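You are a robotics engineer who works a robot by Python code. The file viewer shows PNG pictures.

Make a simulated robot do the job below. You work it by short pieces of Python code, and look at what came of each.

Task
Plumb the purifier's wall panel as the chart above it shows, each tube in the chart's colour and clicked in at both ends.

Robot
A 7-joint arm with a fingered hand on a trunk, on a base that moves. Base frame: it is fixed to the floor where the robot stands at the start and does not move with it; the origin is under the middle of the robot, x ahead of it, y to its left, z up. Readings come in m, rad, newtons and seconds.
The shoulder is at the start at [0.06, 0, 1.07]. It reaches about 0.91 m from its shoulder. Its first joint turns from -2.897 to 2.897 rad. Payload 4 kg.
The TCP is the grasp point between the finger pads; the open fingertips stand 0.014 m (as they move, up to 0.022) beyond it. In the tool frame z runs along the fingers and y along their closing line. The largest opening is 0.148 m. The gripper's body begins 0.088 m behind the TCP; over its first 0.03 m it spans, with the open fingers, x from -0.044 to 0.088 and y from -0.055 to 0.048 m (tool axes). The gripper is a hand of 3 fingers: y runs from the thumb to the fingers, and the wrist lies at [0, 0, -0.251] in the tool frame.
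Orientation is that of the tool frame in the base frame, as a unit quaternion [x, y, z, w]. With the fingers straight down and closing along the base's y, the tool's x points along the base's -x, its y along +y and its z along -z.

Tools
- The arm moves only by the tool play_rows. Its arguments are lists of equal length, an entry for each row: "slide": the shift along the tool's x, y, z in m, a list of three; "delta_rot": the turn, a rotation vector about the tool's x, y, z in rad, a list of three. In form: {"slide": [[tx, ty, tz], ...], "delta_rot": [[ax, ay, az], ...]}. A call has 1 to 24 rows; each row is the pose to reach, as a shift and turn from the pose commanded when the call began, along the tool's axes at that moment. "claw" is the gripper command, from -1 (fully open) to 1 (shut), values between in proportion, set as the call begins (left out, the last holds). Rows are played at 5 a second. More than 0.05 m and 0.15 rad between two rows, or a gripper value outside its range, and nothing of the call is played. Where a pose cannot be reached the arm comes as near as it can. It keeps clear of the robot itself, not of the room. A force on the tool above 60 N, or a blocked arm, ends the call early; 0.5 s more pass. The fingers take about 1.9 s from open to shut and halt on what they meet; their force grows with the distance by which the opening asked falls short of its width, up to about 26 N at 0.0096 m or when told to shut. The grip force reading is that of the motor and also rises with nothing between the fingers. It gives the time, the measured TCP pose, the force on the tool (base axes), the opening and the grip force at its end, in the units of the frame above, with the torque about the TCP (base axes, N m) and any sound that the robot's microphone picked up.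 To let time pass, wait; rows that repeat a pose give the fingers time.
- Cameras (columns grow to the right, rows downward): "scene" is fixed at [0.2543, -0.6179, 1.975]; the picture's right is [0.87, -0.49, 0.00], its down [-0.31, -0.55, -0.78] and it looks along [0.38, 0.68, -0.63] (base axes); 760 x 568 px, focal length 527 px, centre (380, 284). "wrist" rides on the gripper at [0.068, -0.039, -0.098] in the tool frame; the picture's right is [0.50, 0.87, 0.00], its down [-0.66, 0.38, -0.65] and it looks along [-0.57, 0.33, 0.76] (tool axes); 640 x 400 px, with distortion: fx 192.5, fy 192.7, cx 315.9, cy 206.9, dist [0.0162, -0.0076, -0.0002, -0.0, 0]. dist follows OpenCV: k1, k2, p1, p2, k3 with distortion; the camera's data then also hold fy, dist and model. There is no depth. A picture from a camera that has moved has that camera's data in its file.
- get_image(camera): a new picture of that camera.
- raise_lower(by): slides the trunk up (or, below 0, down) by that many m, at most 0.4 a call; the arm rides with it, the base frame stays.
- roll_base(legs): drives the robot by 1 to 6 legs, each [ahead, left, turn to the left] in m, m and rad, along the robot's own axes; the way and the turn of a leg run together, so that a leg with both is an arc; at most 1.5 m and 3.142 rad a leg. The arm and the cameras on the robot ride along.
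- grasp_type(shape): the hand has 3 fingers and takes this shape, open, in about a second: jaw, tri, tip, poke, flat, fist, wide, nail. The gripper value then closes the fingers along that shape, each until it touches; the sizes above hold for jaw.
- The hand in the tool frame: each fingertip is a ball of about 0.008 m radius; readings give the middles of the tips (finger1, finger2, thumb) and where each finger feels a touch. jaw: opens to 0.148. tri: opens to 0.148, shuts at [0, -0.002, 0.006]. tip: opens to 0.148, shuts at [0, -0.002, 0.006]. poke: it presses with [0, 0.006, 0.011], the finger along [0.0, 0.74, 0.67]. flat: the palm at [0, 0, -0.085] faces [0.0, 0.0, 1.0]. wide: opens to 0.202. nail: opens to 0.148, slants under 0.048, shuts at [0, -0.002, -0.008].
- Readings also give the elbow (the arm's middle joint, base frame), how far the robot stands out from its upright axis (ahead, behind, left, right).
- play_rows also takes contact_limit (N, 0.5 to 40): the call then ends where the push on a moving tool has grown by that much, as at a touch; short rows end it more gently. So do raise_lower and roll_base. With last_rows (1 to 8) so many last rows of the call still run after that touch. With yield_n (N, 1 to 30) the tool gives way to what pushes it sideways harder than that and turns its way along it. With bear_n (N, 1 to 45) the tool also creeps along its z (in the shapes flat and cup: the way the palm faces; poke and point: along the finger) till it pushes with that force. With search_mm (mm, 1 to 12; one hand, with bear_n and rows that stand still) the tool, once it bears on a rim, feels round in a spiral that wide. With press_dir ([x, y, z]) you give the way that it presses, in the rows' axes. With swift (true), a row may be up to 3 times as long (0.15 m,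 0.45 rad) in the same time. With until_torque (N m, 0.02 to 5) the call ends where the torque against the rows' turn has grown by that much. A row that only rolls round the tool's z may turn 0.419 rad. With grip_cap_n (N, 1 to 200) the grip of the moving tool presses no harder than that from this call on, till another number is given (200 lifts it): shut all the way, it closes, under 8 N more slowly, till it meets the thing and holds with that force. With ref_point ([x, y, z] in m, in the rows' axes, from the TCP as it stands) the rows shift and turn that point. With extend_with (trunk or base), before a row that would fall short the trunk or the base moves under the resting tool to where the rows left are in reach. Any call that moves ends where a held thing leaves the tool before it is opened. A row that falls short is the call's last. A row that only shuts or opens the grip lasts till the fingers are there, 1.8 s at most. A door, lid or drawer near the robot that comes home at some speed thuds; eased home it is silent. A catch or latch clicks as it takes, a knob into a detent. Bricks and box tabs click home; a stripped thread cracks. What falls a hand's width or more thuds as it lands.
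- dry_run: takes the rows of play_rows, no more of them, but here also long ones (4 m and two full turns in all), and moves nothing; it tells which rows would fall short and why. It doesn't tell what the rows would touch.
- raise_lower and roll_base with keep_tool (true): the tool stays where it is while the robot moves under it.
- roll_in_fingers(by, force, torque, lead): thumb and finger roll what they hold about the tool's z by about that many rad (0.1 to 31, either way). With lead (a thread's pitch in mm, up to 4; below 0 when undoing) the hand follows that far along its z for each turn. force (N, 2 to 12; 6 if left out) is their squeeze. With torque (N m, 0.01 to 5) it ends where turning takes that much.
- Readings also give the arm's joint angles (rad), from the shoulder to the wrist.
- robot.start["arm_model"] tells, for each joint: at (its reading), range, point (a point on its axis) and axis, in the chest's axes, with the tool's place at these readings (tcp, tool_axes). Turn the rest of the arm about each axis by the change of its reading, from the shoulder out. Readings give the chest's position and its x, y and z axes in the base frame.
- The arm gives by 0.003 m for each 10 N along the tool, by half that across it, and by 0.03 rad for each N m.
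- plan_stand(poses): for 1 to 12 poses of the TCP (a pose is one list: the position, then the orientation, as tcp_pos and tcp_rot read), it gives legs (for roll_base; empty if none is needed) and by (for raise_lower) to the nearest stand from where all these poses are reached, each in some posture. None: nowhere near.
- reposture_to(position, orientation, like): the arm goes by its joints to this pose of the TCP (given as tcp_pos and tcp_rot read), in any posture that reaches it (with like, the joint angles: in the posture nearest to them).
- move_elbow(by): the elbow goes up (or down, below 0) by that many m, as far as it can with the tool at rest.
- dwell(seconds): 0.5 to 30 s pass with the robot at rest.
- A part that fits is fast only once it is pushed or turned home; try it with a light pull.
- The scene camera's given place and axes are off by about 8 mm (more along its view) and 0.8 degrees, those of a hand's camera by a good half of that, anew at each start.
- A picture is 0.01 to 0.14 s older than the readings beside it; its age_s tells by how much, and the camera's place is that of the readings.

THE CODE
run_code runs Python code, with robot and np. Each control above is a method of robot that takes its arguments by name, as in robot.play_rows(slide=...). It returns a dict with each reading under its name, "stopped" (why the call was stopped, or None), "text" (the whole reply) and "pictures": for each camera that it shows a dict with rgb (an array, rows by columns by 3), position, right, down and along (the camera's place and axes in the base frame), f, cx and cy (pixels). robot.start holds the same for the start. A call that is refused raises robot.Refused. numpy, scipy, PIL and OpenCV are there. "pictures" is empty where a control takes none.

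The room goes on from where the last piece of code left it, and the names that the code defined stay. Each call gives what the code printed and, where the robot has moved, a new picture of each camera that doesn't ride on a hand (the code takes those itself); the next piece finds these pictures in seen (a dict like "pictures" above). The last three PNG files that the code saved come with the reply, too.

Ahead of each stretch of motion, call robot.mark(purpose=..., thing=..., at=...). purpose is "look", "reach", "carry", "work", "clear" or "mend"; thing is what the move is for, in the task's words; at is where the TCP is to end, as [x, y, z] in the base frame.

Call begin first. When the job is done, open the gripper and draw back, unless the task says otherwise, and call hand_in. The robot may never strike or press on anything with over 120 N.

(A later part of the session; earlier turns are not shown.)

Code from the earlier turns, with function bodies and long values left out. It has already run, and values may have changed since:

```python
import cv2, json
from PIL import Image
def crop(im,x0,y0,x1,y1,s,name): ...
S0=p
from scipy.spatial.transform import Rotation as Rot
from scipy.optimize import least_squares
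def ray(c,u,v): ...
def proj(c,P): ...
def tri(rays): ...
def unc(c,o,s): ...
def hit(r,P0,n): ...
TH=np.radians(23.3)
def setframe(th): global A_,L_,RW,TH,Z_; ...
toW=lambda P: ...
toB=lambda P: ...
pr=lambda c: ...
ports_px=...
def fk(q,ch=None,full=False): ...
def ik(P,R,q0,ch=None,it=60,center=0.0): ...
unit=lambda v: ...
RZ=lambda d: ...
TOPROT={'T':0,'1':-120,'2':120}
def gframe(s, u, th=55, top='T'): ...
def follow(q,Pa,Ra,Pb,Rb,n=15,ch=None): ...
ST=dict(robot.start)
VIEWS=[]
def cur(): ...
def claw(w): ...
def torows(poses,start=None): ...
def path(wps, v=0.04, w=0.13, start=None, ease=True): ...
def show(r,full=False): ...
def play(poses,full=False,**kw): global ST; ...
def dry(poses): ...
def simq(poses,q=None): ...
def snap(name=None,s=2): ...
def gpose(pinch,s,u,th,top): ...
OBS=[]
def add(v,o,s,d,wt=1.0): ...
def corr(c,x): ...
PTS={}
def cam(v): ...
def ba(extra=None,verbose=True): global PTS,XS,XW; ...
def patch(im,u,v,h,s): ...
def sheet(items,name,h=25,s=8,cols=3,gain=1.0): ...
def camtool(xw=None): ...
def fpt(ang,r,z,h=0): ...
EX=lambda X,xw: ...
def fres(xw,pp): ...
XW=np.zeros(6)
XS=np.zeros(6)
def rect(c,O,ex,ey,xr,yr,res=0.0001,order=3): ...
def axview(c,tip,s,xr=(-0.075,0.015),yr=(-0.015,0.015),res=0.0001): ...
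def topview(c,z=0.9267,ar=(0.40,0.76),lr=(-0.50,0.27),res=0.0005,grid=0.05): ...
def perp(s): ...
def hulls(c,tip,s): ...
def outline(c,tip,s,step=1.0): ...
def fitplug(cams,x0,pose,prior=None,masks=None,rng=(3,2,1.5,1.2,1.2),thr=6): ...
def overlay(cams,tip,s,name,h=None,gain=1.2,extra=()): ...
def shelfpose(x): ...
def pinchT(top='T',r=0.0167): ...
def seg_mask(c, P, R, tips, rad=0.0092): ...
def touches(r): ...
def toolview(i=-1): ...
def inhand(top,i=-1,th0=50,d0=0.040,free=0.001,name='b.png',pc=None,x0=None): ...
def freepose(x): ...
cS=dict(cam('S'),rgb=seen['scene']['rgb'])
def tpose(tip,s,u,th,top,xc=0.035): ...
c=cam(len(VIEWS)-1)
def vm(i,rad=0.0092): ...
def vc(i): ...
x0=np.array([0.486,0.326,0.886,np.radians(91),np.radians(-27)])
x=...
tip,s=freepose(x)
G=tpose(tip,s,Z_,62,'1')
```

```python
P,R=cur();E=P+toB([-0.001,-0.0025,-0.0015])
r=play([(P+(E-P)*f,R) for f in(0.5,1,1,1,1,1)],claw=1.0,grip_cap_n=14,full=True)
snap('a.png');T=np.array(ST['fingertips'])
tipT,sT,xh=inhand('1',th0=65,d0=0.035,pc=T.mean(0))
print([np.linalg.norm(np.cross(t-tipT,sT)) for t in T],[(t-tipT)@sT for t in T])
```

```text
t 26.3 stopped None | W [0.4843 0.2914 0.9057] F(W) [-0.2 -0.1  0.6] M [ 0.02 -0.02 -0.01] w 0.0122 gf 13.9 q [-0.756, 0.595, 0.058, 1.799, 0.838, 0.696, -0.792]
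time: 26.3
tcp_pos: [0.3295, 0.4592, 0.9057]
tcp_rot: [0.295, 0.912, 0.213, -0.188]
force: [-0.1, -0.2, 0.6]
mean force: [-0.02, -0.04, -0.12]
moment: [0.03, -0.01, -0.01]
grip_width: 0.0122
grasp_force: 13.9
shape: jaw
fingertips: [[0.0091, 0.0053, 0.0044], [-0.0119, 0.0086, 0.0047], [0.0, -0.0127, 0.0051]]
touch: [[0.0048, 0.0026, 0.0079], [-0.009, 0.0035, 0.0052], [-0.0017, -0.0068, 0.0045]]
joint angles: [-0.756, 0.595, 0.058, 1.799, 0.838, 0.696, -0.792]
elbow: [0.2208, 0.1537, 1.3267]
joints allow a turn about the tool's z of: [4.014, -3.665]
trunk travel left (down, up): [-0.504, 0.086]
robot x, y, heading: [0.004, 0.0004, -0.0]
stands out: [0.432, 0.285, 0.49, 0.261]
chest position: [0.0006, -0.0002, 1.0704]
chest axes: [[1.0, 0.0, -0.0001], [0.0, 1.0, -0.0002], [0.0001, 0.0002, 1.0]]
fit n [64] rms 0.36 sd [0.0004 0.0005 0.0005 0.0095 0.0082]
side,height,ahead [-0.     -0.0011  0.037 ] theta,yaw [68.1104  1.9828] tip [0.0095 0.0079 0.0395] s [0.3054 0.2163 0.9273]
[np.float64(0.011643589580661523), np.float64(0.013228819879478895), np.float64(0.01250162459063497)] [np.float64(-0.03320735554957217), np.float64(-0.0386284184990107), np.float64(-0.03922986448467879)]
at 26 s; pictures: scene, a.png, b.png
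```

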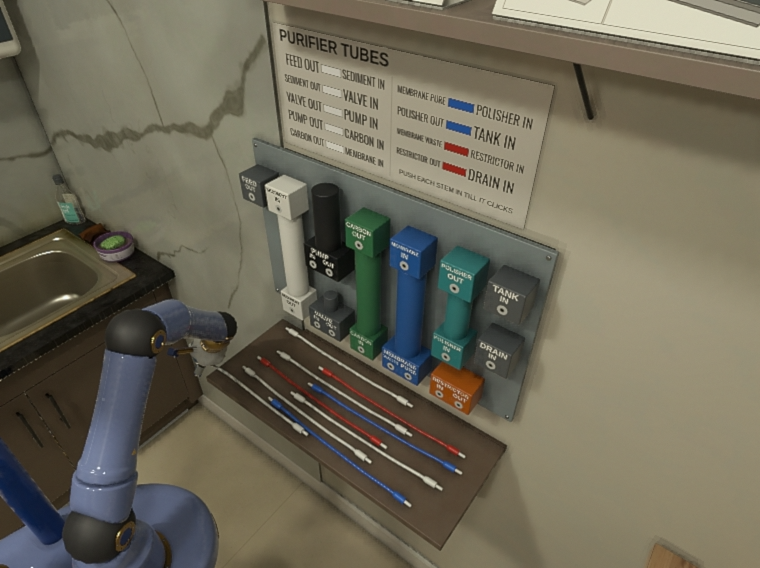

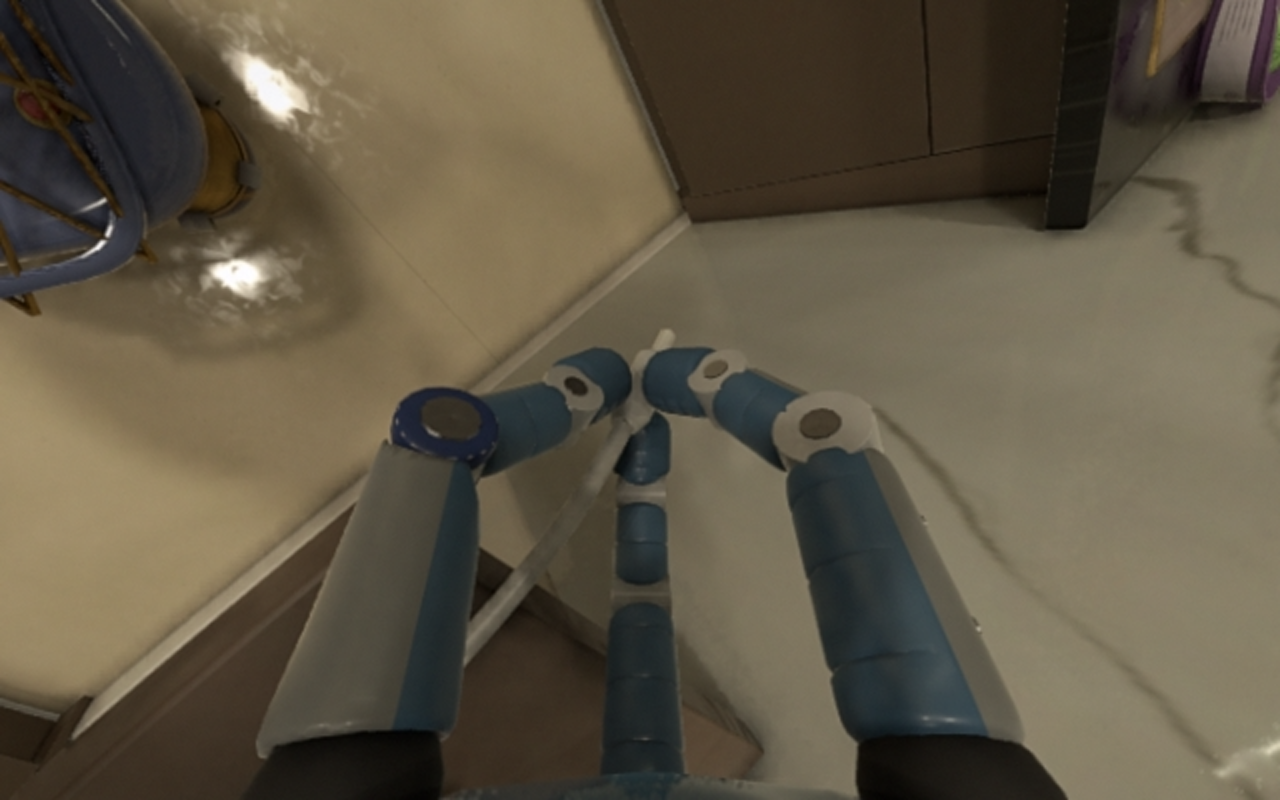

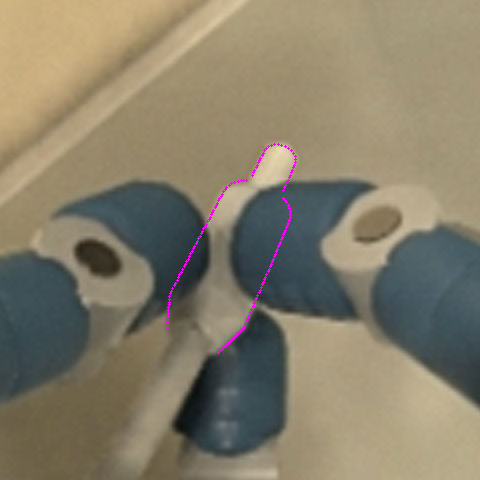

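```python
def portpx(img,u,v,r=3.5):
    # centre of the dark hole, weighted
    g=patch(img,u,v,6,10).astype(float).mean(2);Y,X=np.mgrid[:120,:120];cx=cy=60.
    for _ in range(6):
        m=np.hypot(X-cx,Y-cy)<r*5;w_=np.clip(np.percentile(g[m],70)-g,0,None)*m;cx,cy=(w_*X).sum()/w_.sum(),(w_*Y).sum()/w_.sum()
    return u-6+cx/10,v-6+cy/10
SP={k:portpx(S0['rgb'],*unc(c,(230,130),4)) for k,c in ports_px.items()}
PORT={k:hit(ray(cam('S'),*SP[k]),A_*0.659,A_) for k in SP}
for k in PORT:print(k,toW(PORT[k]),np.round(np.array(SP[k])-unc(ports_px[k],(230,130),4),2))
def place(tipW,sW,uW,tipT,sT,top):
    # tool pose that puts the held stem's tip at tipW pointing along sW, top finger toward uW
    e=RZ(TOPROT[top]).T@np.array([0,-1.,0]);uT=unit(e-sT*(e@sT));sW=unit(sW);uW=unit(np.array(uW)-sW*(sW@uW))
    R=np.c_[sW,uW,np.cross(sW,uW)]@np.c_[sT,uT,np.cross(sT,uT)].T
    return np.array(tipW)-R@tipT,R
def dirW(az,el):
    az,el=np.radians([az,el]);return toB([np.cos(az)*np.cos(el),np.sin(az)*np.cos(el),np.sin(el)])
w1=place(toB([0.495,0.275,1.02]),dirW(80,-15),Z_,tipT,sT,'1')
w2=place(toB([0.52,0.22,1.27]),dirW(35,0),Z_,tipT,sT,'1')
w3=place(PORT['FEED_OUT']-A_*0.09-Z_*0.01,A_,Z_,tipT,sT,'1')
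ps=path([w1,w2,w3]);dry(ps);print(simq(ps)[::3])
```

```text
FEED_OUT [0.659  0.1817 1.3784] [-0.17 -0.27]
SED_IN [0.659  0.0967 1.3774] [0.04 0.08]
SED_OUT [0.659  0.0999 1.0755] [-0.13  0.1 ]
VALVE_IN [0.659  0.0139 1.0743] [ 0.19 -0.11]
VALVE_OUT [ 0.659  -0.0342  1.0736] [-0.11  0.01]
PUMP_IN [0.659  0.0068 1.2656] [-0.18  0.03]
PUMP_OUT [ 0.659  -0.0414  1.2651] [ 0.   -0.15]
CARB_IN [ 0.659  -0.1254  1.0725] [-0.12 -0.15]
CARB_OUT [ 0.659  -0.1286  1.3747] [-0.18  0.24]
MEM_IN [ 0.659  -0.239   1.3734] [-0.07  0.27]
MEM_WASTE [ 0.659  -0.2118  1.0714] [-0.29  0.13]
MEM_PURE [ 0.659  -0.2601  1.0708] [0.08 0.01]
POL_IN [ 0.659  -0.3478  1.1907] [-0.08 -0.07]
POL_OUT [ 0.659  -0.3495  1.3722] [-0.17 -0.03]
TANK_IN [ 0.659 -0.445  1.371] [-0.08  0.18]
DRAIN_IN [ 0.659  -0.4438  1.2297] [-0.06 -0.04]
RES_IN [ 0.659  -0.3425  1.0696] [0.03 0.01]
RES_OUT [ 0.659  -0.3909  1.0689] [0.05 0.23]
16 rows; dry: every row is in reach
fingertips at the last pose, as now bent (base frame): [[0.422, 0.38, 1.379], [0.422, 0.366, 1.363], [0.412, 0.387, 1.364]]
[[-0.6966  0.556   0.0859  1.8341  0.8879  0.7133 -0.839   0.    ]
 [-0.4169  0.3474  0.1667  1.9668  1.1598  0.9218 -1.0032  0.    ]
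 [-0.3425  0.0296  0.1706  2.1064  1.3946  0.8893 -0.8729  0.    ]
 [-0.3561 -0.2687  0.2395  2.1197  1.3574  0.5659 -0.4306  0.    ]
 [ 0.0543 -0.4391  0.6619  1.9404  0.7756  0.418   0.5092  0.    ]
 [ 0.6258 -0.6199  1.0126  1.6479  0.5538  0.6283  1.0406  0.    ]]
at 26 s; pictures: scene
```

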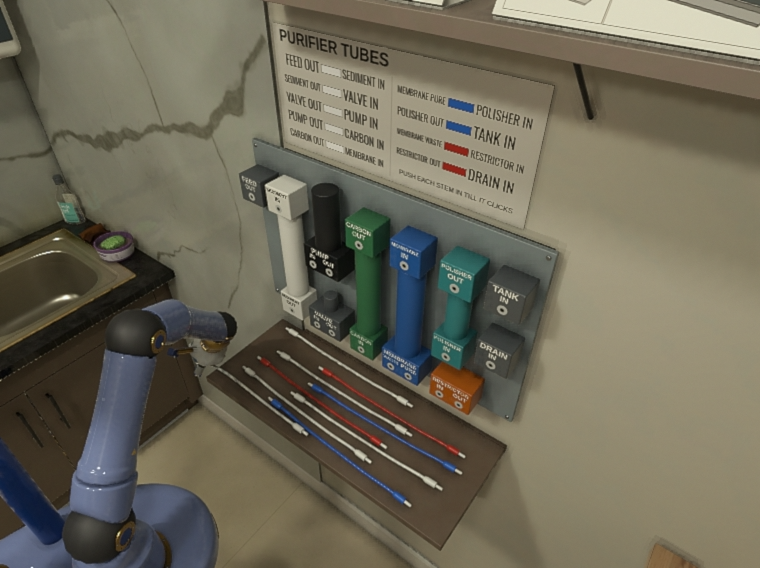

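```python
robot.mark(purpose='carry',thing='white tube',at=w3[0].tolist())
r=play(ps[:6]);print(ST['fingertips'])
snap('a.png');T=np.array(ST['fingertips'])
tipT,sT,xh=inhand('1',x0=xh,pc=T.mean(0))
```

```text
t 28.1 stopped None | W [0.4882 0.2208 1.1102] F(W) [ 0.5  0.6 -0.5] M [ 0.02 -0.01 -0.01] w 0.0121 gf 14.1 q [-0.358, 0.154, 0.159, 2.061, 1.333, 0.946, -0.953]
    touch : [[0.0028, 0.0027, 0.0079], [-0.0089, 0.0031, 0.0062], [-0.0018, -0.0072, 0.0045]]
    joints allow a turn about the tool's z of : [3.84, -1.92]
[[0.0075, 0.0043, 0.0037], [-0.0119, 0.0072, 0.0052], [0.0, -0.0127, 0.0051]]
fit n [58] rms 0.47 sd [0.0011 0.0013 0.001  0.0201 0.0169]
side,height,ahead [ 0.0016 -0.003   0.0391] theta,yaw [67.8052  2.1793] tip [0.0074 0.0082 0.042 ] s [0.3079 0.2217 0.9252]
at 29 s; pictures: scene, a.png, b.png
```

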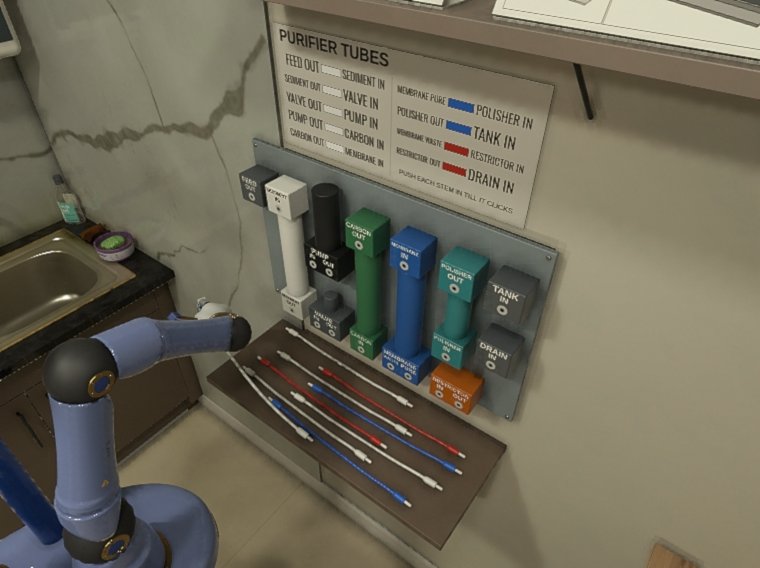

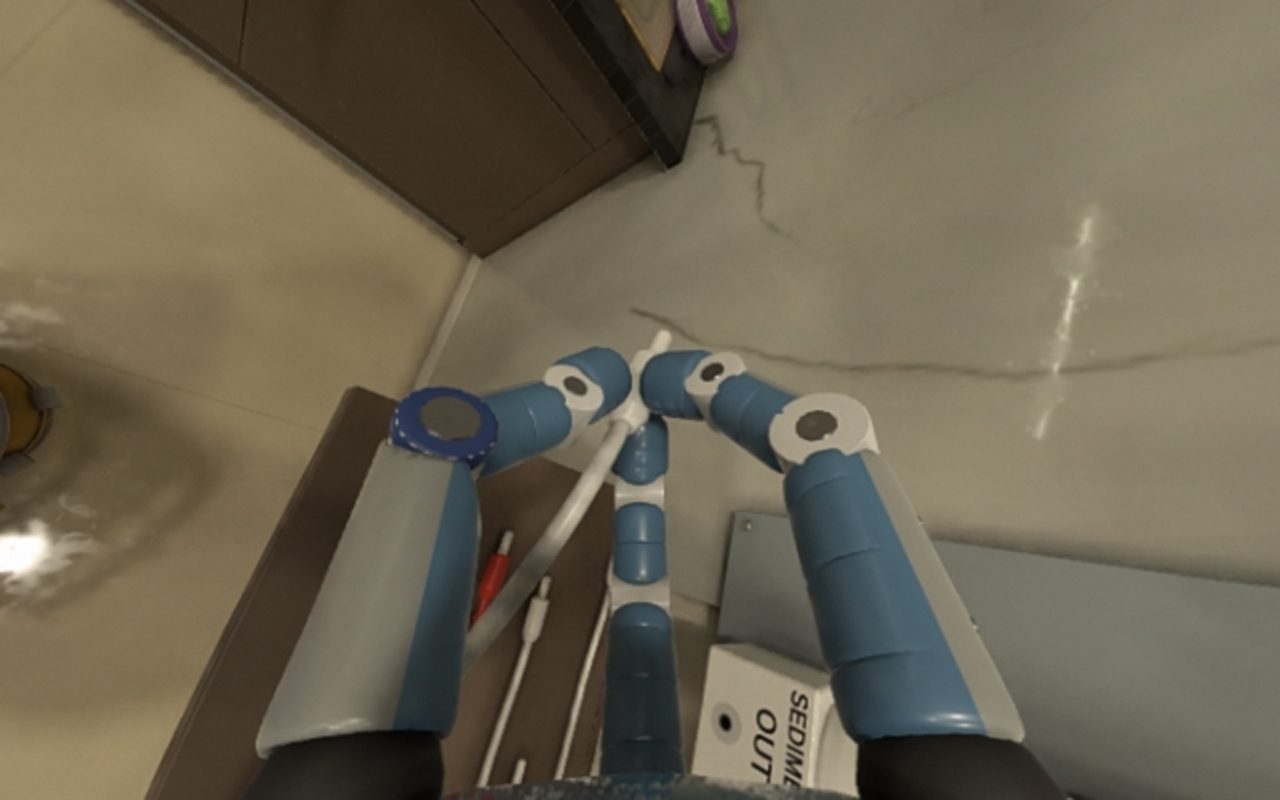

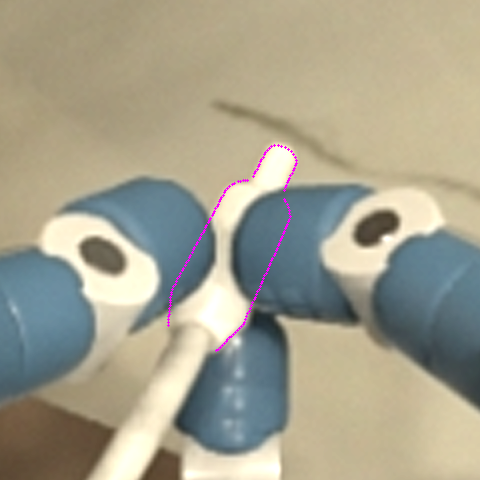

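```python
r=play(path([w2,w3]));print(ST['fingertips'])
snap('a.png');T=np.array(ST['fingertips'])
tipT,sT,xh=inhand('1',x0=xh,pc=T.mean(0))
```

```text
t 35.0 stopped None | W [0.5271 0.1828 1.3738] F(W) [0.1 0.7 0.9] M [-0.04 -0.01  0.03] w 0.0121 gf 13.9 q [1.206, 0.183, 2.445, 1.63, -1.119, 0.906, 2.189]
    touch : [[0.0026, 0.0013, 0.0067], [-0.0099, 0.0018, 0.0049], [-0.0033, -0.0084, 0.0047]]
    joints allow a turn about the tool's z of : [0.698, -5.236]
[[0.0067, 0.0034, 0.0044], [-0.0117, 0.0058, 0.0047], [-0.0002, -0.0132, 0.0056]]
fit n [55] rms 0.41 sd [0.0006 0.0007 0.0007 0.014  0.0105]
side,height,ahead [ 0.0004 -0.0023  0.0372] theta,yaw [66.9238  5.3135] tip [0.0071 0.0082 0.0399] s [0.2917 0.2753 0.916 ]
at 35 s; pictures: scene, a.png, b.png
```

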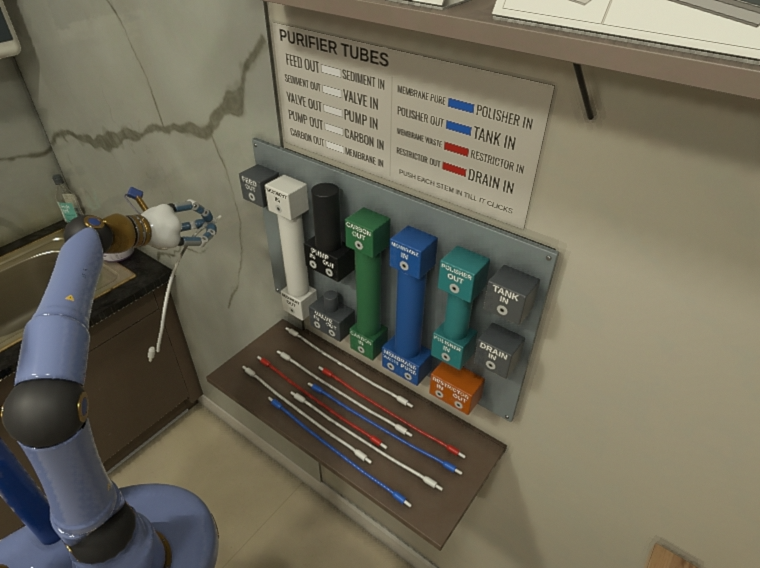

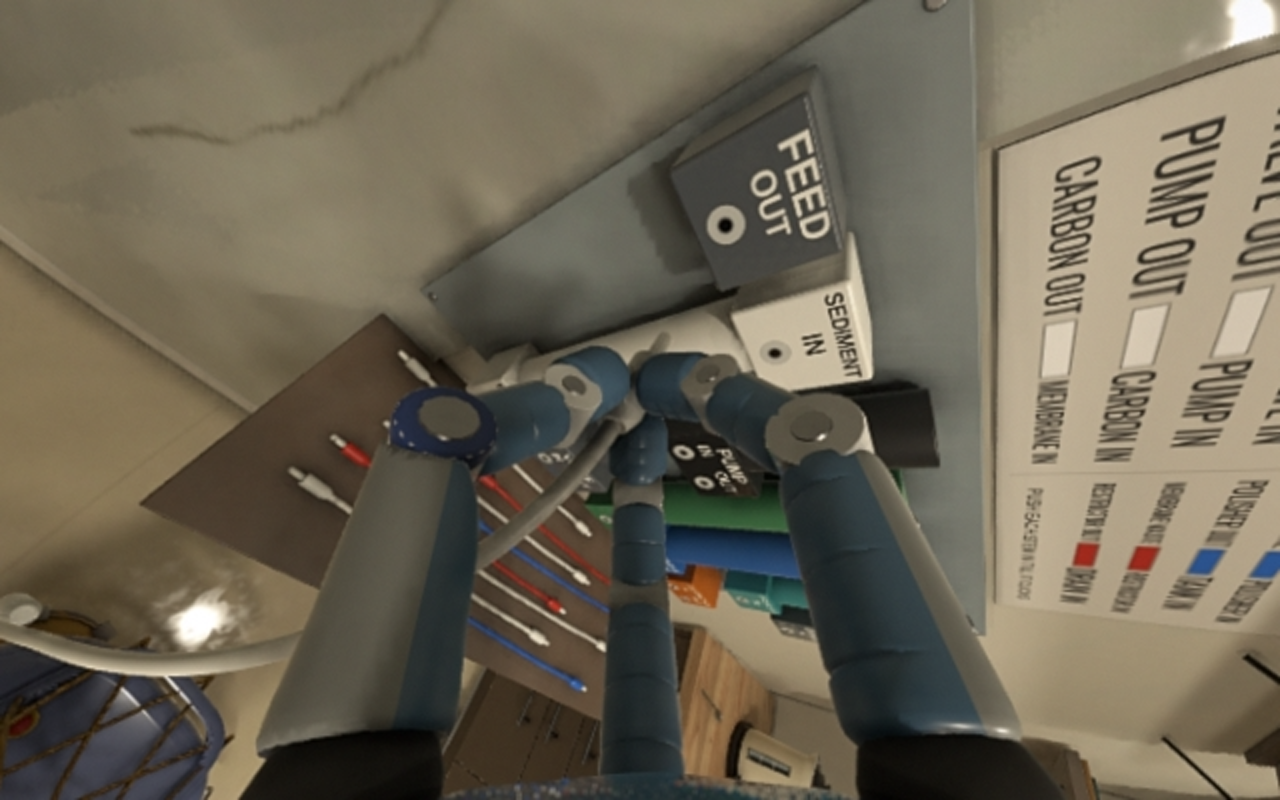

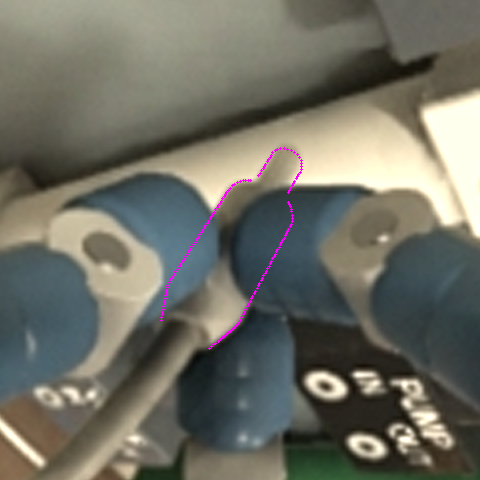

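```python
def holepx(img,u,v,r):
    S=8;h=int(np.ceil(2.2*r))+1;g=patch(img,u,v,h,S).astype(float).mean(2);Y,X=np.mgrid[:2*h*S,:2*h*S];cx=cy=h*S*1.
    for _ in range(6):
        m=np.hypot(X-cx,Y-cy)<1.6*r*S;lo=g[m].min();hi=np.percentile(g[m],85);w_=np.clip((lo+0.55*(hi-lo))-g,0,0.3*(hi-lo))*m;cx,cy=(w_*X).sum()/w_.sum(),(w_*Y).sum()/w_.sum()
    return u-h+cx/S,v-h+cy/S
def addport(v,k,u=None,w_=None,wt=1.0):
    v=v%len(VIEWS);c=cam(v)
    if u is None:u,w_=proj(c,PORT[k])[0]
    r=max(1.5,0.0038*192/((PORT[k]-c['position'])@c['along']))
    q=holepx(c['rgb'],u,w_,r);OBS[:]=[o for o in OBS if not(o[0]==v and o[1]==k)];OBS.append((v,k,*q,wt));return (c['rgb'],q[0],q[1],[q])
OBS[:]=[o for o in OBS if not(o[0]=='S' and o[1]=='VALVE_OUT')]
for k in SP:OBS.append(('S',k,*SP[k],1.0))
n=len(VIEWS)-1
it=[addport(n,'FEED_OUT',362.7,111.8),addport(n,'SED_IN',386.8,175.8),addport(n,'PUMP_IN',341.7,226.3),addport(n,'PUMP_OUT',352.3,241.3),addport(n-1,'SED_OUT',362.8,360.8),addport(1,'VALVE_OUT')]
sheet(it,'a.png',h=14,s=12)
add(n,(0,0),2,dict(scBL=(434,295),L9=(402,354),L5=(335,439),L3=(293,471),R9=(588,532),R7=(588,581),R5=(561,610),R3=(547,642),R2=(583,688),cFL=(142,504)),0.6)
add(n-1,(0,0),2,dict(scBL=(748,524),L5=(508,536),L7=(546,581)),0.6)
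add(3,(0,0),2,dict(scBL=(1049,548),L5=(765,447),L7=(771,526),L2=(547,596),L4=(572,716),cFL=(722,175)),0.6)
add('S',(230,130),4,dict(scBL=(190,639)),0.7)
ba(EX,False)
for k in PTS:
    if k in PORT or k[0] in'cs' or k in('L3','R2','R8'):print(k,toW(PTS[k]))
```

```text
XW [-0.0019 -0.0028  0.0047 -0.0044 -0.0022 -0.0002] sd [0.0003 0.0007 0.0013 0.0021 0.0016 0.0014]
XS [ 0.005   0.0038 -0.0079 -0.0056  0.0091  0.0004] sd [0.0059 0.0045 0.0032 0.0035 0.004  0.0032]
0 rms px 0.12 max 0.31 | 1 rms px 0.16 max 0.3 | 2 rms px 0.1 max 0.23 | 3 rms px 0.16 max 0.33 | 17 rms px 0.04 max 0.08 | 18 rms px 0.28 max 0.63 | S rms px 0.55 max 2.75 | 
FEED_OUT [0.6561 0.1844 1.3764]
L3 [0.527  0.1688 0.9286]
PUMP_IN [0.6493 0.003  1.2633]
PUMP_OUT [ 0.6487 -0.0455  1.2643]
R2 [ 0.4759 -0.3938  0.9285]
R8 [ 0.6438 -0.4261  0.9283]
SED_IN [0.656  0.0991 1.3763]
SED_OUT [0.6551 0.0987 1.0768]
VALVE_OUT [ 0.6545 -0.0357  1.0764]
cBL [0.7288 0.227  0.9199]
cFL [0.45   0.2276 0.9214]
scBL [0.7179 0.2168 1.0449]
at 35 s; pictures: a.png
```

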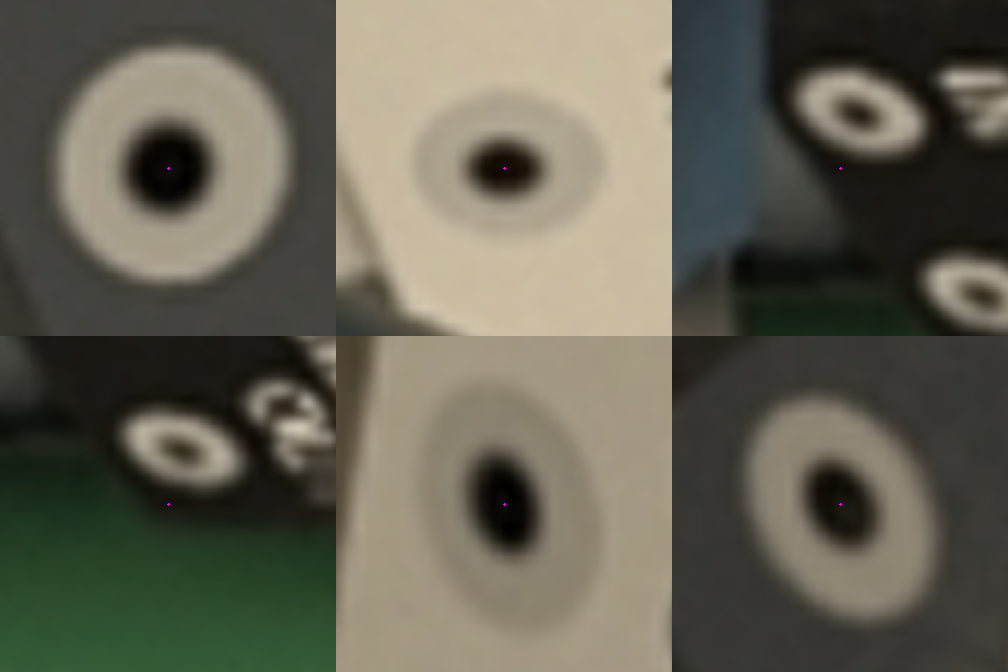

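```python
from scipy.optimize import minimize
from scipy.special import erf
def portfit(c,P0,search=0.006,Rh=0.0036,Rr=0.0098,free=False,mask=None):
    q=proj(c,P0)[0];Jm=np.c_[(proj(c,P0+L_*0.001)[0]-q),(proj(c,P0+Z_*0.001)[0]-q)]/0.001;Ji=np.linalg.inv(Jm)
    h=int(np.abs(Jm).sum(1).max()*(0.014+search))+3
    u0,v0=int(round(q[0])),int(round(q[1]));Hh,Ww=c['rgb'].shape[:2]
    U,V=np.meshgrid(np.arange(max(0,u0-h),min(Ww,u0+h+1)),np.arange(max(0,v0-h),min(Hh,v0+h+1)));g=c['rgb'][V,U].astype(float).mean(2).ravel();uv=np.c_[U.ravel(),V.ravel()].astype(float)
    if mask is not None:
        X=P0+((uv-q)@Ji.T)@np.array([L_,Z_]);ok=mask(X,uv);uv=uv[ok];g=g[ok]
    sg=0.75 if 'dist' in c else 0.6
    def cost(x):
        rh,rr=(x[2]*1e-3,x[3]*1e-3) if free else(Rh,Rr)
        d=(uv-x[:2])@Ji.T;rho=np.linalg.norm(d,axis=1)+1e-9;gr=np.linalg.norm((d/rho[:,None])@Ji,axis=1)+1e-9
        wt=np.clip((0.0135-rho)/0.002,0,1);st=lambda r_:0.5*(1+erf((r_-rho)/gr/sg/np.sqrt(2)))
        B=np.c_[np.ones(len(g)),st(rr),st(rh)]*np.sqrt(wt)[:,None];y=g*np.sqrt(wt);co=np.linalg.lstsq(B,y,rcond=None)[0]
        if co[2]>0:return 2.0
        return ((B@co-y)**2).sum()/max(1e-6,(wt*(g-(wt*g).sum()/wt.sum())**2).sum())
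    gs=np.arange(-search,search+1e-6,0.0015);st=min((q+Jm@[a,b] for a in gs for b in gs),key=lambda x:cost(np.r_[x,Rh*1e3,Rr*1e3]))
    x0=np.r_[st,Rh*1e3,Rr*1e3] if free else st
    s=minimize(cost,x0,method='Nelder-Mead',options=dict(initial_simplex=np.vstack([x0,x0+0.5*np.eye(len(x0))]),xatol=0.01,fatol=1e-6))
    return s.x,s.fun
print(portfit(cam(n),PTS['FEED_OUT'],free=True),portfit(cam(1),PTS['VALVE_OUT'],free=True))
def addport(v,k,wt=1.0,mask=None,search=0.006):
    v=v%len(VIEWS) if v!='S' else v;c=cam(v);q,f=portfit(c,PORT[k],search,mask=mask)
    OBS[:]=[o for o in OBS if not(o[0]==v and o[1]==k)];OBS.append((v,k,*q,wt));print(k,round(f,2),end='; ');return (c['rgb'],q[0],q[1],[q])
for k in PORT:PORT[k]=hit(ray(cam('S'),*SP[k]),A_*0.656,A_)
it=[addport('S',k,search=0.003) for k in PORT];sheet(it,'b.png',h=8,s=12,cols=6)
it=[addport(n,k) for k in('FEED_OUT','SED_IN','PUMP_IN','PUMP_OUT')]+[addport(n-1,'SED_OUT'),addport(1,'VALVE_OUT')];sheet(it,'a.png',h=14,s=12)
print();ba(EX,False)
for k in PTS:
    if k in PORT or k[0] in'cs' or k in('L3','R2','R8'):print(k,toW(PTS[k]))
```

```text
(array([362.4053, 112.0773,   3.6803,   9.6169]), np.float64(0.01976333327068154)) (array([406.1196, 375.8565,   3.765 ,   9.6066]), np.float64(0.010405726043785856))
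FEED_OUT 0.04; SED_IN 0.02; SED_OUT 0.03; VALVE_IN 0.06; VALVE_OUT 0.06; PUMP_IN 0.04; PUMP_OUT 0.04; CARB_IN 0.05; CARB_OUT 0.03; MEM_IN 0.03; MEM_WASTE 0.05; MEM_PURE 0.05; POL_IN 0.03; POL_OUT 0.03; TANK_IN 0.02; DRAIN_IN 0.03; RES_IN 0.04; RES_OUT 0.06; FEED_OUT 0.02; SED_IN 0.01; PUMP_IN 0.05; PUMP_OUT 0.05; SED_OUT 0.01; VALVE_OUT 0.01; 
XW [-0.0018 -0.0026  0.0049 -0.0039 -0.0025  0.0001] sd [0.0002 0.0007 0.0013 0.002  0.0016 0.0013]
XS [ 0.0099 -0.0008 -0.0064 -0.0093  0.0061  0.0031] sd [0.0058 0.0039 0.0031 0.003  0.004  0.003 ]
0 rms px 0.12 max 0.34 | 1 rms px 0.14 max 0.3 | 2 rms px 0.1 max 0.22 | 3 rms px 0.16 max 0.34 | 17 rms px 0.05 max 0.09 | 18 rms px 0.25 max 0.68 | S rms px 0.15 max 0.41 | 
FEED_OUT [0.6585 0.1836 1.3758]
L3 [0.5272 0.1689 0.9284]
PUMP_IN [0.6567 0.0067 1.2655]
PUMP_OUT [ 0.6563 -0.0417  1.2655]
R2 [ 0.4763 -0.394   0.9282]
R8 [ 0.6439 -0.4263  0.9281]
SED_IN [0.6576 0.0977 1.3758]
SED_OUT [0.656  0.0984 1.0762]
VALVE_OUT [ 0.6558 -0.0358  1.0762]
cBL [0.7284 0.2266 0.9199]
cFL [0.4502 0.2277 0.9212]
scBL [0.7181 0.2168 1.0446]
at 35 s; pictures: b.png, a.png
```

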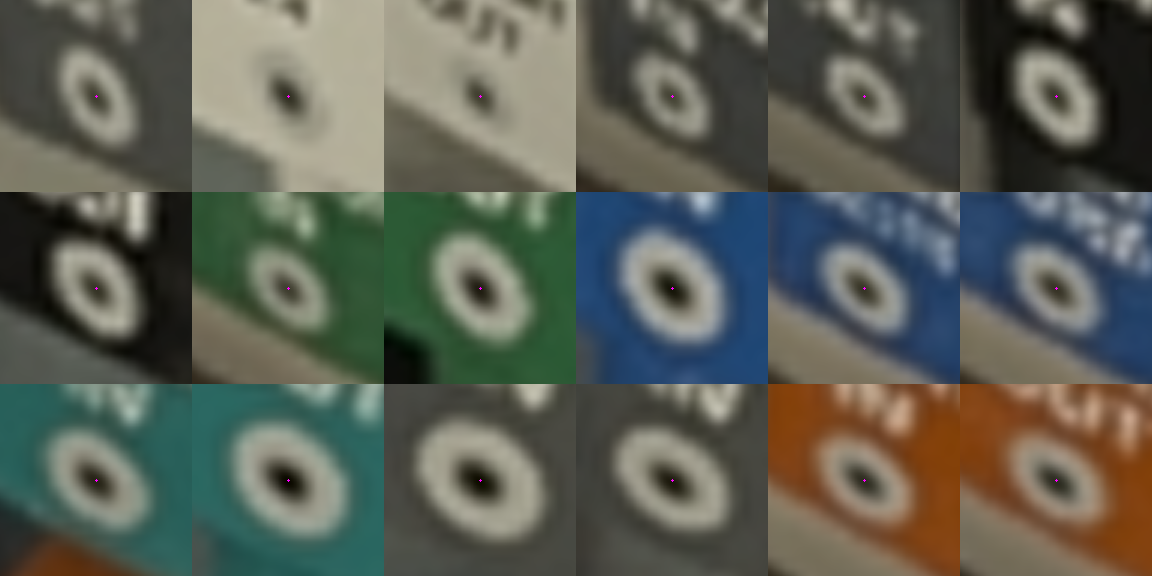

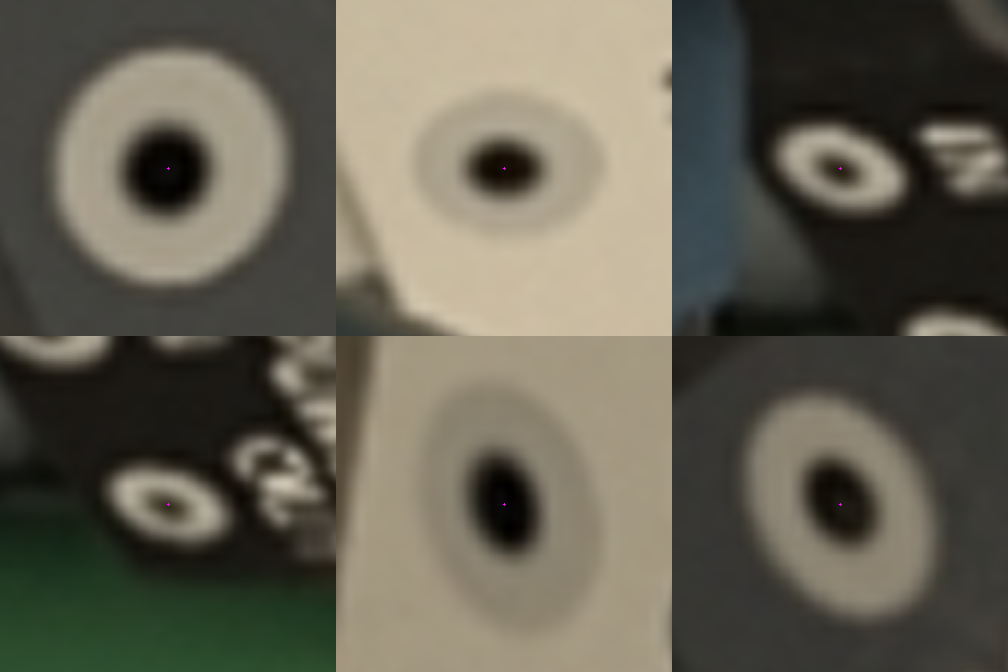

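```python
UP=['FEED_OUT','SED_IN','CARB_OUT','MEM_IN','POL_OUT','TANK_IN'];LOW=['SED_OUT','VALVE_IN','VALVE_OUT','CARB_IN','MEM_WASTE','MEM_PURE','RES_IN','RES_OUT']
def ba(verbose=False):
    global XW,XS,PTS,PANEL,XV
    names=sorted({o[1] for o in OBS if o[1] in PORT or sum(p[1]==o[1] for p in OBS)>1});ob=[o for o in OBS if o[1] in names]
    vs=sorted({o[0] for o in ob if o[0]!='S'});ix={n:i for i,n in enumerate(names)}
    X0=np.array([PORT[n] if n in PORT else tri([ray(cam(o[0]),o[2],o[3]) for o in ob if o[1]==n])[0] for n in names])
    grp={v:[o for o in ob if o[0]==v] for v in vs+['S']}
    G={v:([ix[o[1]] for o in g],np.array([o[2:4] for o in g]),np.array([o[4]*(1.6 if o[1] in PORT else 1) for o in g])[:,None]) for v,g in grp.items()}
    def unpack(x):return x[:6],x[6:12],x[12:14],x[14:14+6*len(vs)].reshape(-1,6),x[14+6*len(vs):].reshape(-1,3)
    it=[i for i,n in enumerate(names) if n[0] in'LR' and n[1:].isdigit()];ip=[ix[k] for k in PORT]
    def res(x,split=False):
        xw,xs,pl,xv,X=unpack(x);out=[]
        for v,(ii,uv,wt) in G.items():
            c=corr(S0,xs) if v=='S' else corr(VIEWS[v],xw+xv[vs.index(v)])
            out.append(((proj(c,X[ii])-uv)*wt).ravel()/0.3)
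        if split:return out
        out+=[xw[:3]/0.003,xw[3:]/0.006,xs[:3]/0.01,xs[3:]/0.012,(xv[:,:3]/0.0004).ravel(),(xv[:,3:]/0.0012).ravel()]
        out.append((X[it,2]-X[it,2].mean())/0.0007);out.append([(X[it,2].mean()-0.9272)/0.001]);out.append(EX(None,xw))
        out.append((X[ip]@[np.cos(pl[0]),np.sin(pl[0]),0]-pl[1])/0.0002)
        for row in(UP,LOW,['PUMP_IN','PUMP_OUT']):
            z=X[[ix[k] for k in row],2];out.append((z-z.mean())/0.0002)
        return np.concatenate(out)
    s=least_squares(res,np.r_[XW,XS,TH,0.657,np.zeros(6*len(vs)),X0.ravel()],loss='soft_l1',x_scale=0.001,max_nfev=25)
    XW,XS,PANEL,xv,X=unpack(s.x);XV=dict(zip(vs,xv));PTS=dict(zip(names,X));sd=np.sqrt(np.diag(np.linalg.inv(s.jac.T@s.jac)))
    for k in PORT:PORT[k]=PTS[k]
    print('XW',XW,'sd',sd[:6],'panel',np.degrees(PANEL[0]).round(2),PANEL[1].round(4),sd[12:14])
    print('max px',{v:round(float(0.3*abs(e).max()),2) for v,e in zip(G,res(s.x,True))})
    if verbose:
        for k in PORT:print(k,toW(PORT[k]),unpack(sd)[4][ix[k]])
ba(True);print(XS)
```

```text
XW [-0.0017 -0.0025  0.0064 -0.0036 -0.0034 -0.0014] sd [0.0002 0.0006 0.0009 0.0019 0.0014 0.0013] panel 23.04 0.6566 [0.0028 0.0008]
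max px {0: 0.34, 1: 0.27, 2: 0.24, 3: 0.34, 17: 0.16, 18: 0.68, 'S': 0.49}
FEED_OUT [0.6575 0.1838 1.3751] [0.0012 0.0006 0.0008]
SED_IN [0.657  0.0984 1.375 ] [0.0011 0.0007 0.0008]
SED_OUT [0.657  0.0989 1.0751] [0.0009 0.0006 0.0008]
VALVE_IN [0.6567 0.0134 1.075 ] [0.0008 0.0008 0.0008]
VALVE_OUT [ 0.6564 -0.0351  1.0751] [0.0007 0.0007 0.0008]
PUMP_IN [0.6566 0.0075 1.265 ] [0.0009 0.0007 0.0008]
PUMP_OUT [ 0.6564 -0.0406  1.265 ] [0.0009 0.0008 0.0008]
CARB_IN [ 0.656  -0.1259  1.0751] [0.0008 0.0008 0.0008]
CARB_OUT [ 0.656  -0.1274  1.375 ] [0.001  0.0012 0.0008]
MEM_IN [ 0.6555 -0.2376  1.375 ] [0.001  0.0014 0.0008]
MEM_WASTE [ 0.6557 -0.2121  1.0751] [0.0009 0.0009 0.0008]
MEM_PURE [ 0.6554 -0.2602  1.0751] [0.0009 0.001  0.0008]
POL_IN [ 0.655  -0.3469  1.195 ] [0.001  0.0012 0.001 ]
POL_OUT [ 0.655  -0.3477  1.3749] [0.0011 0.0015 0.0008]
TANK_IN [ 0.6545 -0.4427  1.3749] [0.0012 0.0016 0.0008]
DRAIN_IN [ 0.6546 -0.442   1.235 ] [0.0012 0.0013 0.001 ]
RES_IN [ 0.655  -0.3423  1.0751] [0.001  0.001  0.0008]
RES_OUT [ 0.6548 -0.3903  1.0751] [0.0011 0.0011 0.0008]
[ 0.0085 -0.0034 -0.0045 -0.0112  0.0067 -0.    ]
at 35 s; pictures: none, as the robot has not moved
```

```python
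setframe(PANEL[0])
def scene(fresh=True):
    return dict(cam('S'),rgb=robot.get_image(camera='scene')['pictures']['scene']['rgb'])
def totool(c,P,R):
    d=dict(c);d['position']=R.T@(c['position']-P)
    for k in('right','down','along'):d[k]=R.T@c[k]
    return d
def held(tip0,s0,usescene=True,name='b.png',rho=0.0122,rng=(4,3,2,1.5,1.2),wprior=1.0):
    P,R=cur();T=np.array(ST['fingertips']);cams=[toolview(-1)]
    if usescene:cams.append(totool(scene(),P,R))
    def pose(x):return x[:3],unit([x[3],x[4],1])
    tc=ST.get('touch') or [None]*3
    def pri(x):
        tip,s=pose(x);d=np.linalg.norm(np.cross(T-tip,s),axis=1);o=list((d-d.mean())/0.0004)+[(d.mean()-rho)/0.001]
        o+=[unit(np.array(t)-b)@s/0.15 for t,b in zip(tc,T) if t is not None]
        return np.array(o)*wprior*2
    ms=[seg_mask(c,np.zeros(3),np.eye(3),T,r_) for c,r_ in zip(cams,(0.0088,0.0105))]
    x=fitplug(cams,np.r_[tip0,s0[:2]/s0[2]],pose,pri,ms,rng=rng,thr=5);tip,s=pose(x)
    print('tipT',tip,'sT',s,'theta',round(90-np.degrees(np.arccos(s[2])),1),'d',np.linalg.norm(np.cross(T-tip,s),axis=1),'ax',(T-tip)@s)
    print('  tip W',toW(P+R@tip),'dir W',toW(R@s))
    it=[]
    for c,h in zip(cams,(40,16)):
        X,_=outline(c,tip,s,0.7 if h>20 else 0.4);uv=proj(c,X);m=uv.mean(0);S=480//(2*h)
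        t=np.clip(patch(c['rgb'],m[0],m[1],h,S)*1.3,0,255).astype(np.uint8)
        for q in uv:cv2.circle(t,(int(round((q[0]-m[0]+h)*S)),int(round((q[1]-m[1]+h)*S))),1,(255,0,255),-1)
        it.append(t)
    Image.fromarray(np.hstack(it)).save(name);return tip,s
tipT,sT=held(tipT,sT,rng=(2,1.5,1.2,1.2))
print({k:toW(PORT[k]) for k in('FEED_OUT','SED_IN')})
```

```text
fit n [54, 31] rms 0.41 sd [0.0002 0.0001 0.0003 0.0152 0.0046]
tipT [0.0087 0.0077 0.0381] sT [0.3587 0.2808 0.8902] theta 62.9 d [0.0117 0.0111 0.0114] ax [-0.0319 -0.0376 -0.038 ]
  tip W [0.5659 0.1845 1.3702] dir W [ 0.9959 -0.0255  0.0867]
{'FEED_OUT': array([0.6566, 0.1868, 1.3751]), 'SED_IN': array([0.6566, 0.1014, 1.375 ])}
at 40 s; pictures: b.png
```

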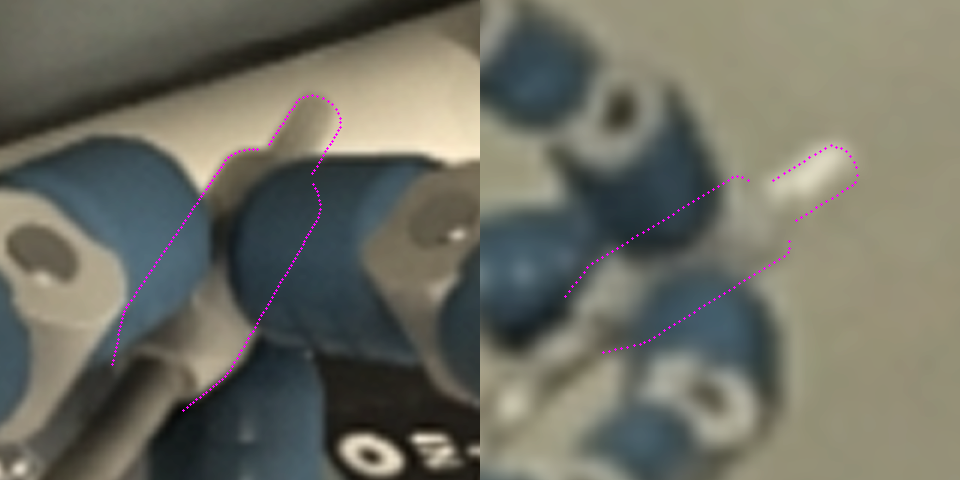

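```python
K='FEED_OUT'
G=place(PORT[K]-A_*0.008,A_,Z_,tipT,sT,'1')
robot.mark(purpose='carry',thing='white tube',at=G[0].tolist())
r=play(path([G],v=0.025));print(ST['fingertips'])
snap('a.png');tipT,sT=held(tipT,sT,rng=(3,2,1.5,1.2))
P,R=cur();c=toolview();c['position']=P+R@c['position']
for k in('right','down','along'):c[k]=R@c[k]
print('port px pred',proj(c,PORT[K]))
```

```text
t 41.5 stopped None | W [0.6094 0.186  1.3811] F(W) [-0.1  0.9 -0.7] M [ 0.02 -0.04  0.  ] w 0.012 gf 14.1 q [1.319, -0.187, 2.058, 1.292, -0.25, 0.71, 1.545]
    touch : [[0.0018, 0.0, 0.0079], [-0.0105, 0.0018, 0.0047], [-0.0035, -0.0079, 0.0048]]
    joints allow a turn about the tool's z of : [2.094, -4.538]
[[0.0063, 0.0029, 0.0042], [-0.0117, 0.0058, 0.0047], [-0.0002, -0.0132, 0.0056]]
fit n [52, 33] rms 0.46 sd [0.0002 0.0001 0.0003 0.0141 0.0046]
tipT [0.011  0.0076 0.0376] sT [0.4323 0.293  0.8528] theta 58.5 d [0.0119 0.0112 0.011 ] ax [-0.0319 -0.0384 -0.0382]
  tip W [0.649  0.1874 1.3762] dir W [0.9963 0.0193 0.0839]
port px pred [[337.2181 161.551 ]]
at 43 s; pictures: scene, a.png, b.png
```

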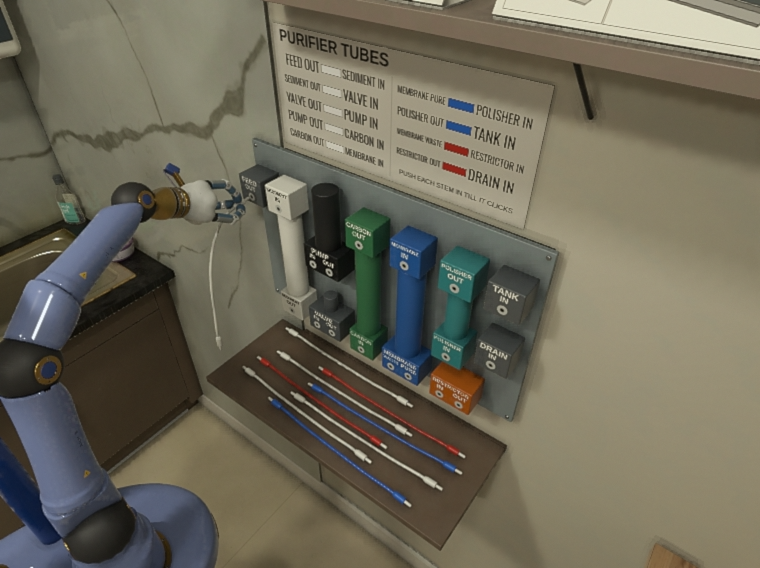

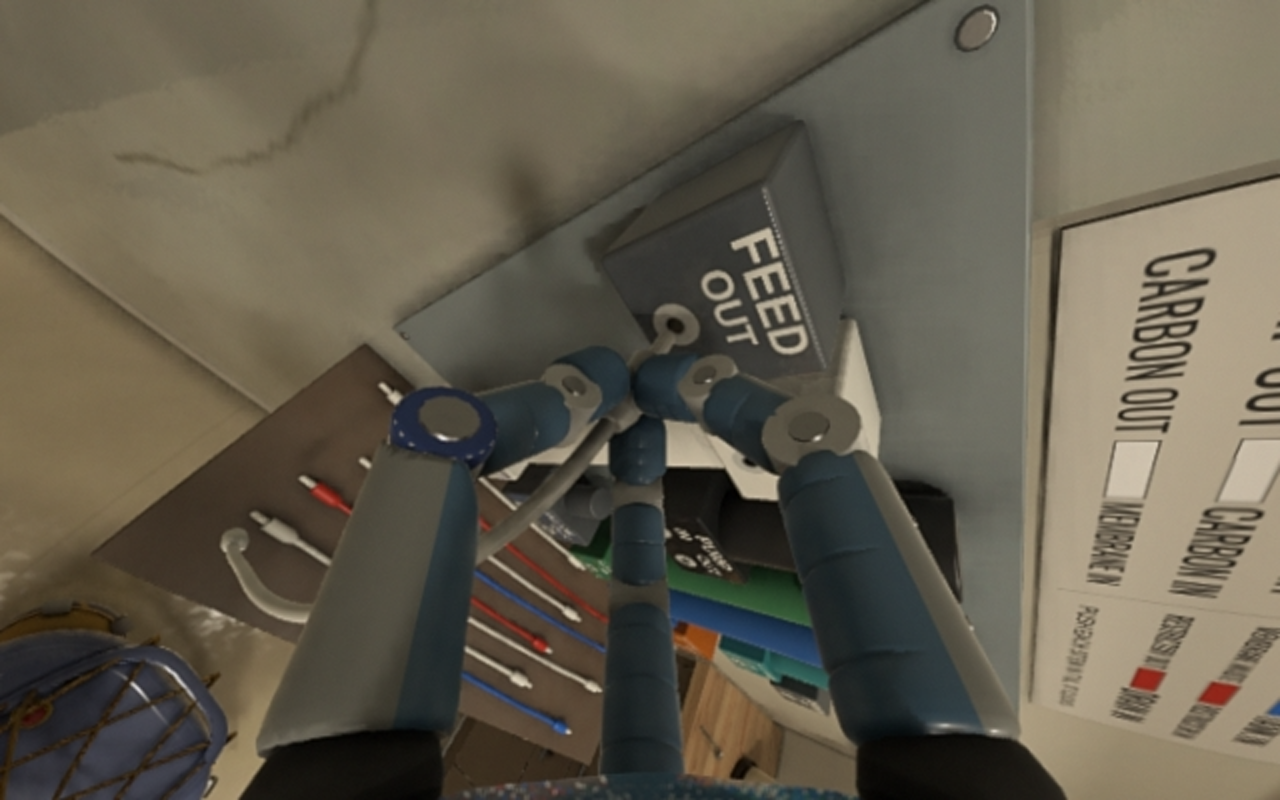

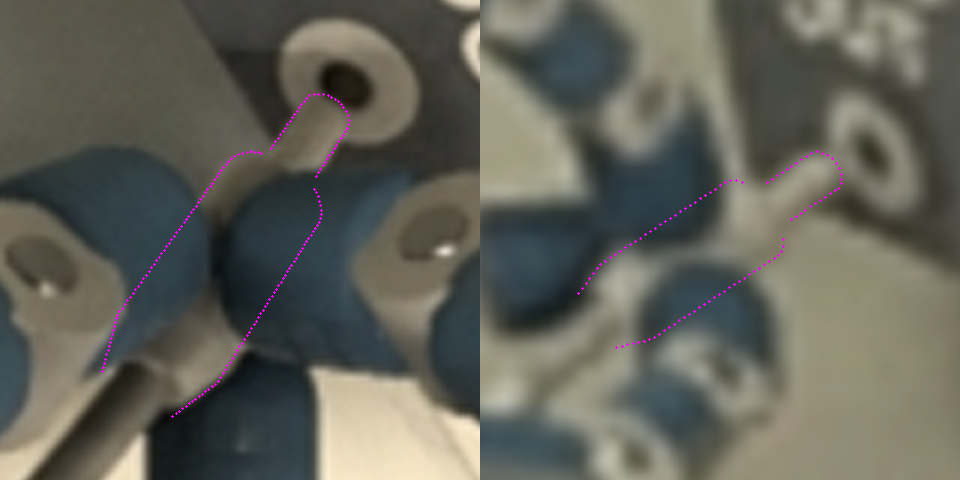

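```python
def ins(K,ds,top,u=None):
    P,R=cur();e=RZ(TOPROT[top]).T@np.array([0,-1.,0]);u=R@unit(e-sT*(e@sT)) if u is None else u
    return [place(PORT[K]+A_*d,A_,u,tipT,sT,top) for d in ds]
ps=ins(K,[-0.005,-0.003,-0.001,0.001,0.003,0.005,0.007,0.009],'1')
robot.mark(purpose='work',thing='white tube into FEED OUT',at=ins(K,[0.016],'1')[0][0].tolist())
r=play(ps,contact_limit=5,full=True)
snap('a.png');P,R=cur();print('tip depth',toW(P+R@tipT-PORT[K]))
overlay([toolview()],tipT,sT,'b.png',h=40,gain=1.4)
```

```text
t 45.6 stopped stopped in row 8: the force on the tool changed by as much as was asked; the commanded pose now lies on the row's line, as far along as the tool got | W [0.6258 0.1854 1.3837] F(W) [ 2.4 -0.3 -0.6] M [ 0.01 -0.01  0.03] w 0.0116 gf 13.9 q [1.55, -0.304, 2.145, 1.094, 0.005, 0.871, 1.384]
time: 45.6
tcp_pos: [0.5033, 0.4155, 1.3837]
tcp_rot: [0.775, 0.396, 0.492, 0.003]
force: [2.3, 0.7, -0.6]
moment: [0.01, -0.01, 0.03]
grip_width: 0.0116
grasp_force: 13.9
shape: jaw
fingertips: [[0.005, 0.0031, 0.0049], [-0.0124, 0.0058, 0.0052], [-0.0002, -0.0132, 0.0056]]
touch: [[0.0029, -0.0004, 0.0105], [-0.0098, 0.0032, 0.0049], [-0.0029, -0.0081, 0.0052]]
joint angles: [1.55, -0.304, 2.145, 1.094, 0.005, 0.871, 1.384]
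elbow: [0.0883, 0.1195, 1.3847]
joints allow a turn about the tool's z of: [1.92, -4.538]
trunk travel left (down, up): [-0.505, 0.085]
robot x, y, heading: [0.0041, 0.0004, -0.0]
stands out: [0.522, 0.285, 0.468, 0.261]
chest position: [-0.0002, 0.0004, 1.0691]
chest axes: [[1.0, -0.0001, -0.0002], [0.0001, 1.0, -0.0003], [0.0002, 0.0003, 1.0]]
stopped in row 8: the force on the tool changed by as much as was asked; the commanded pose now lies on the row's line, as far along as the tool got
tip depth [ 0.0082 -0.0006  0.0006]
at 46 s; pictures: scene, a.png, b.png
```

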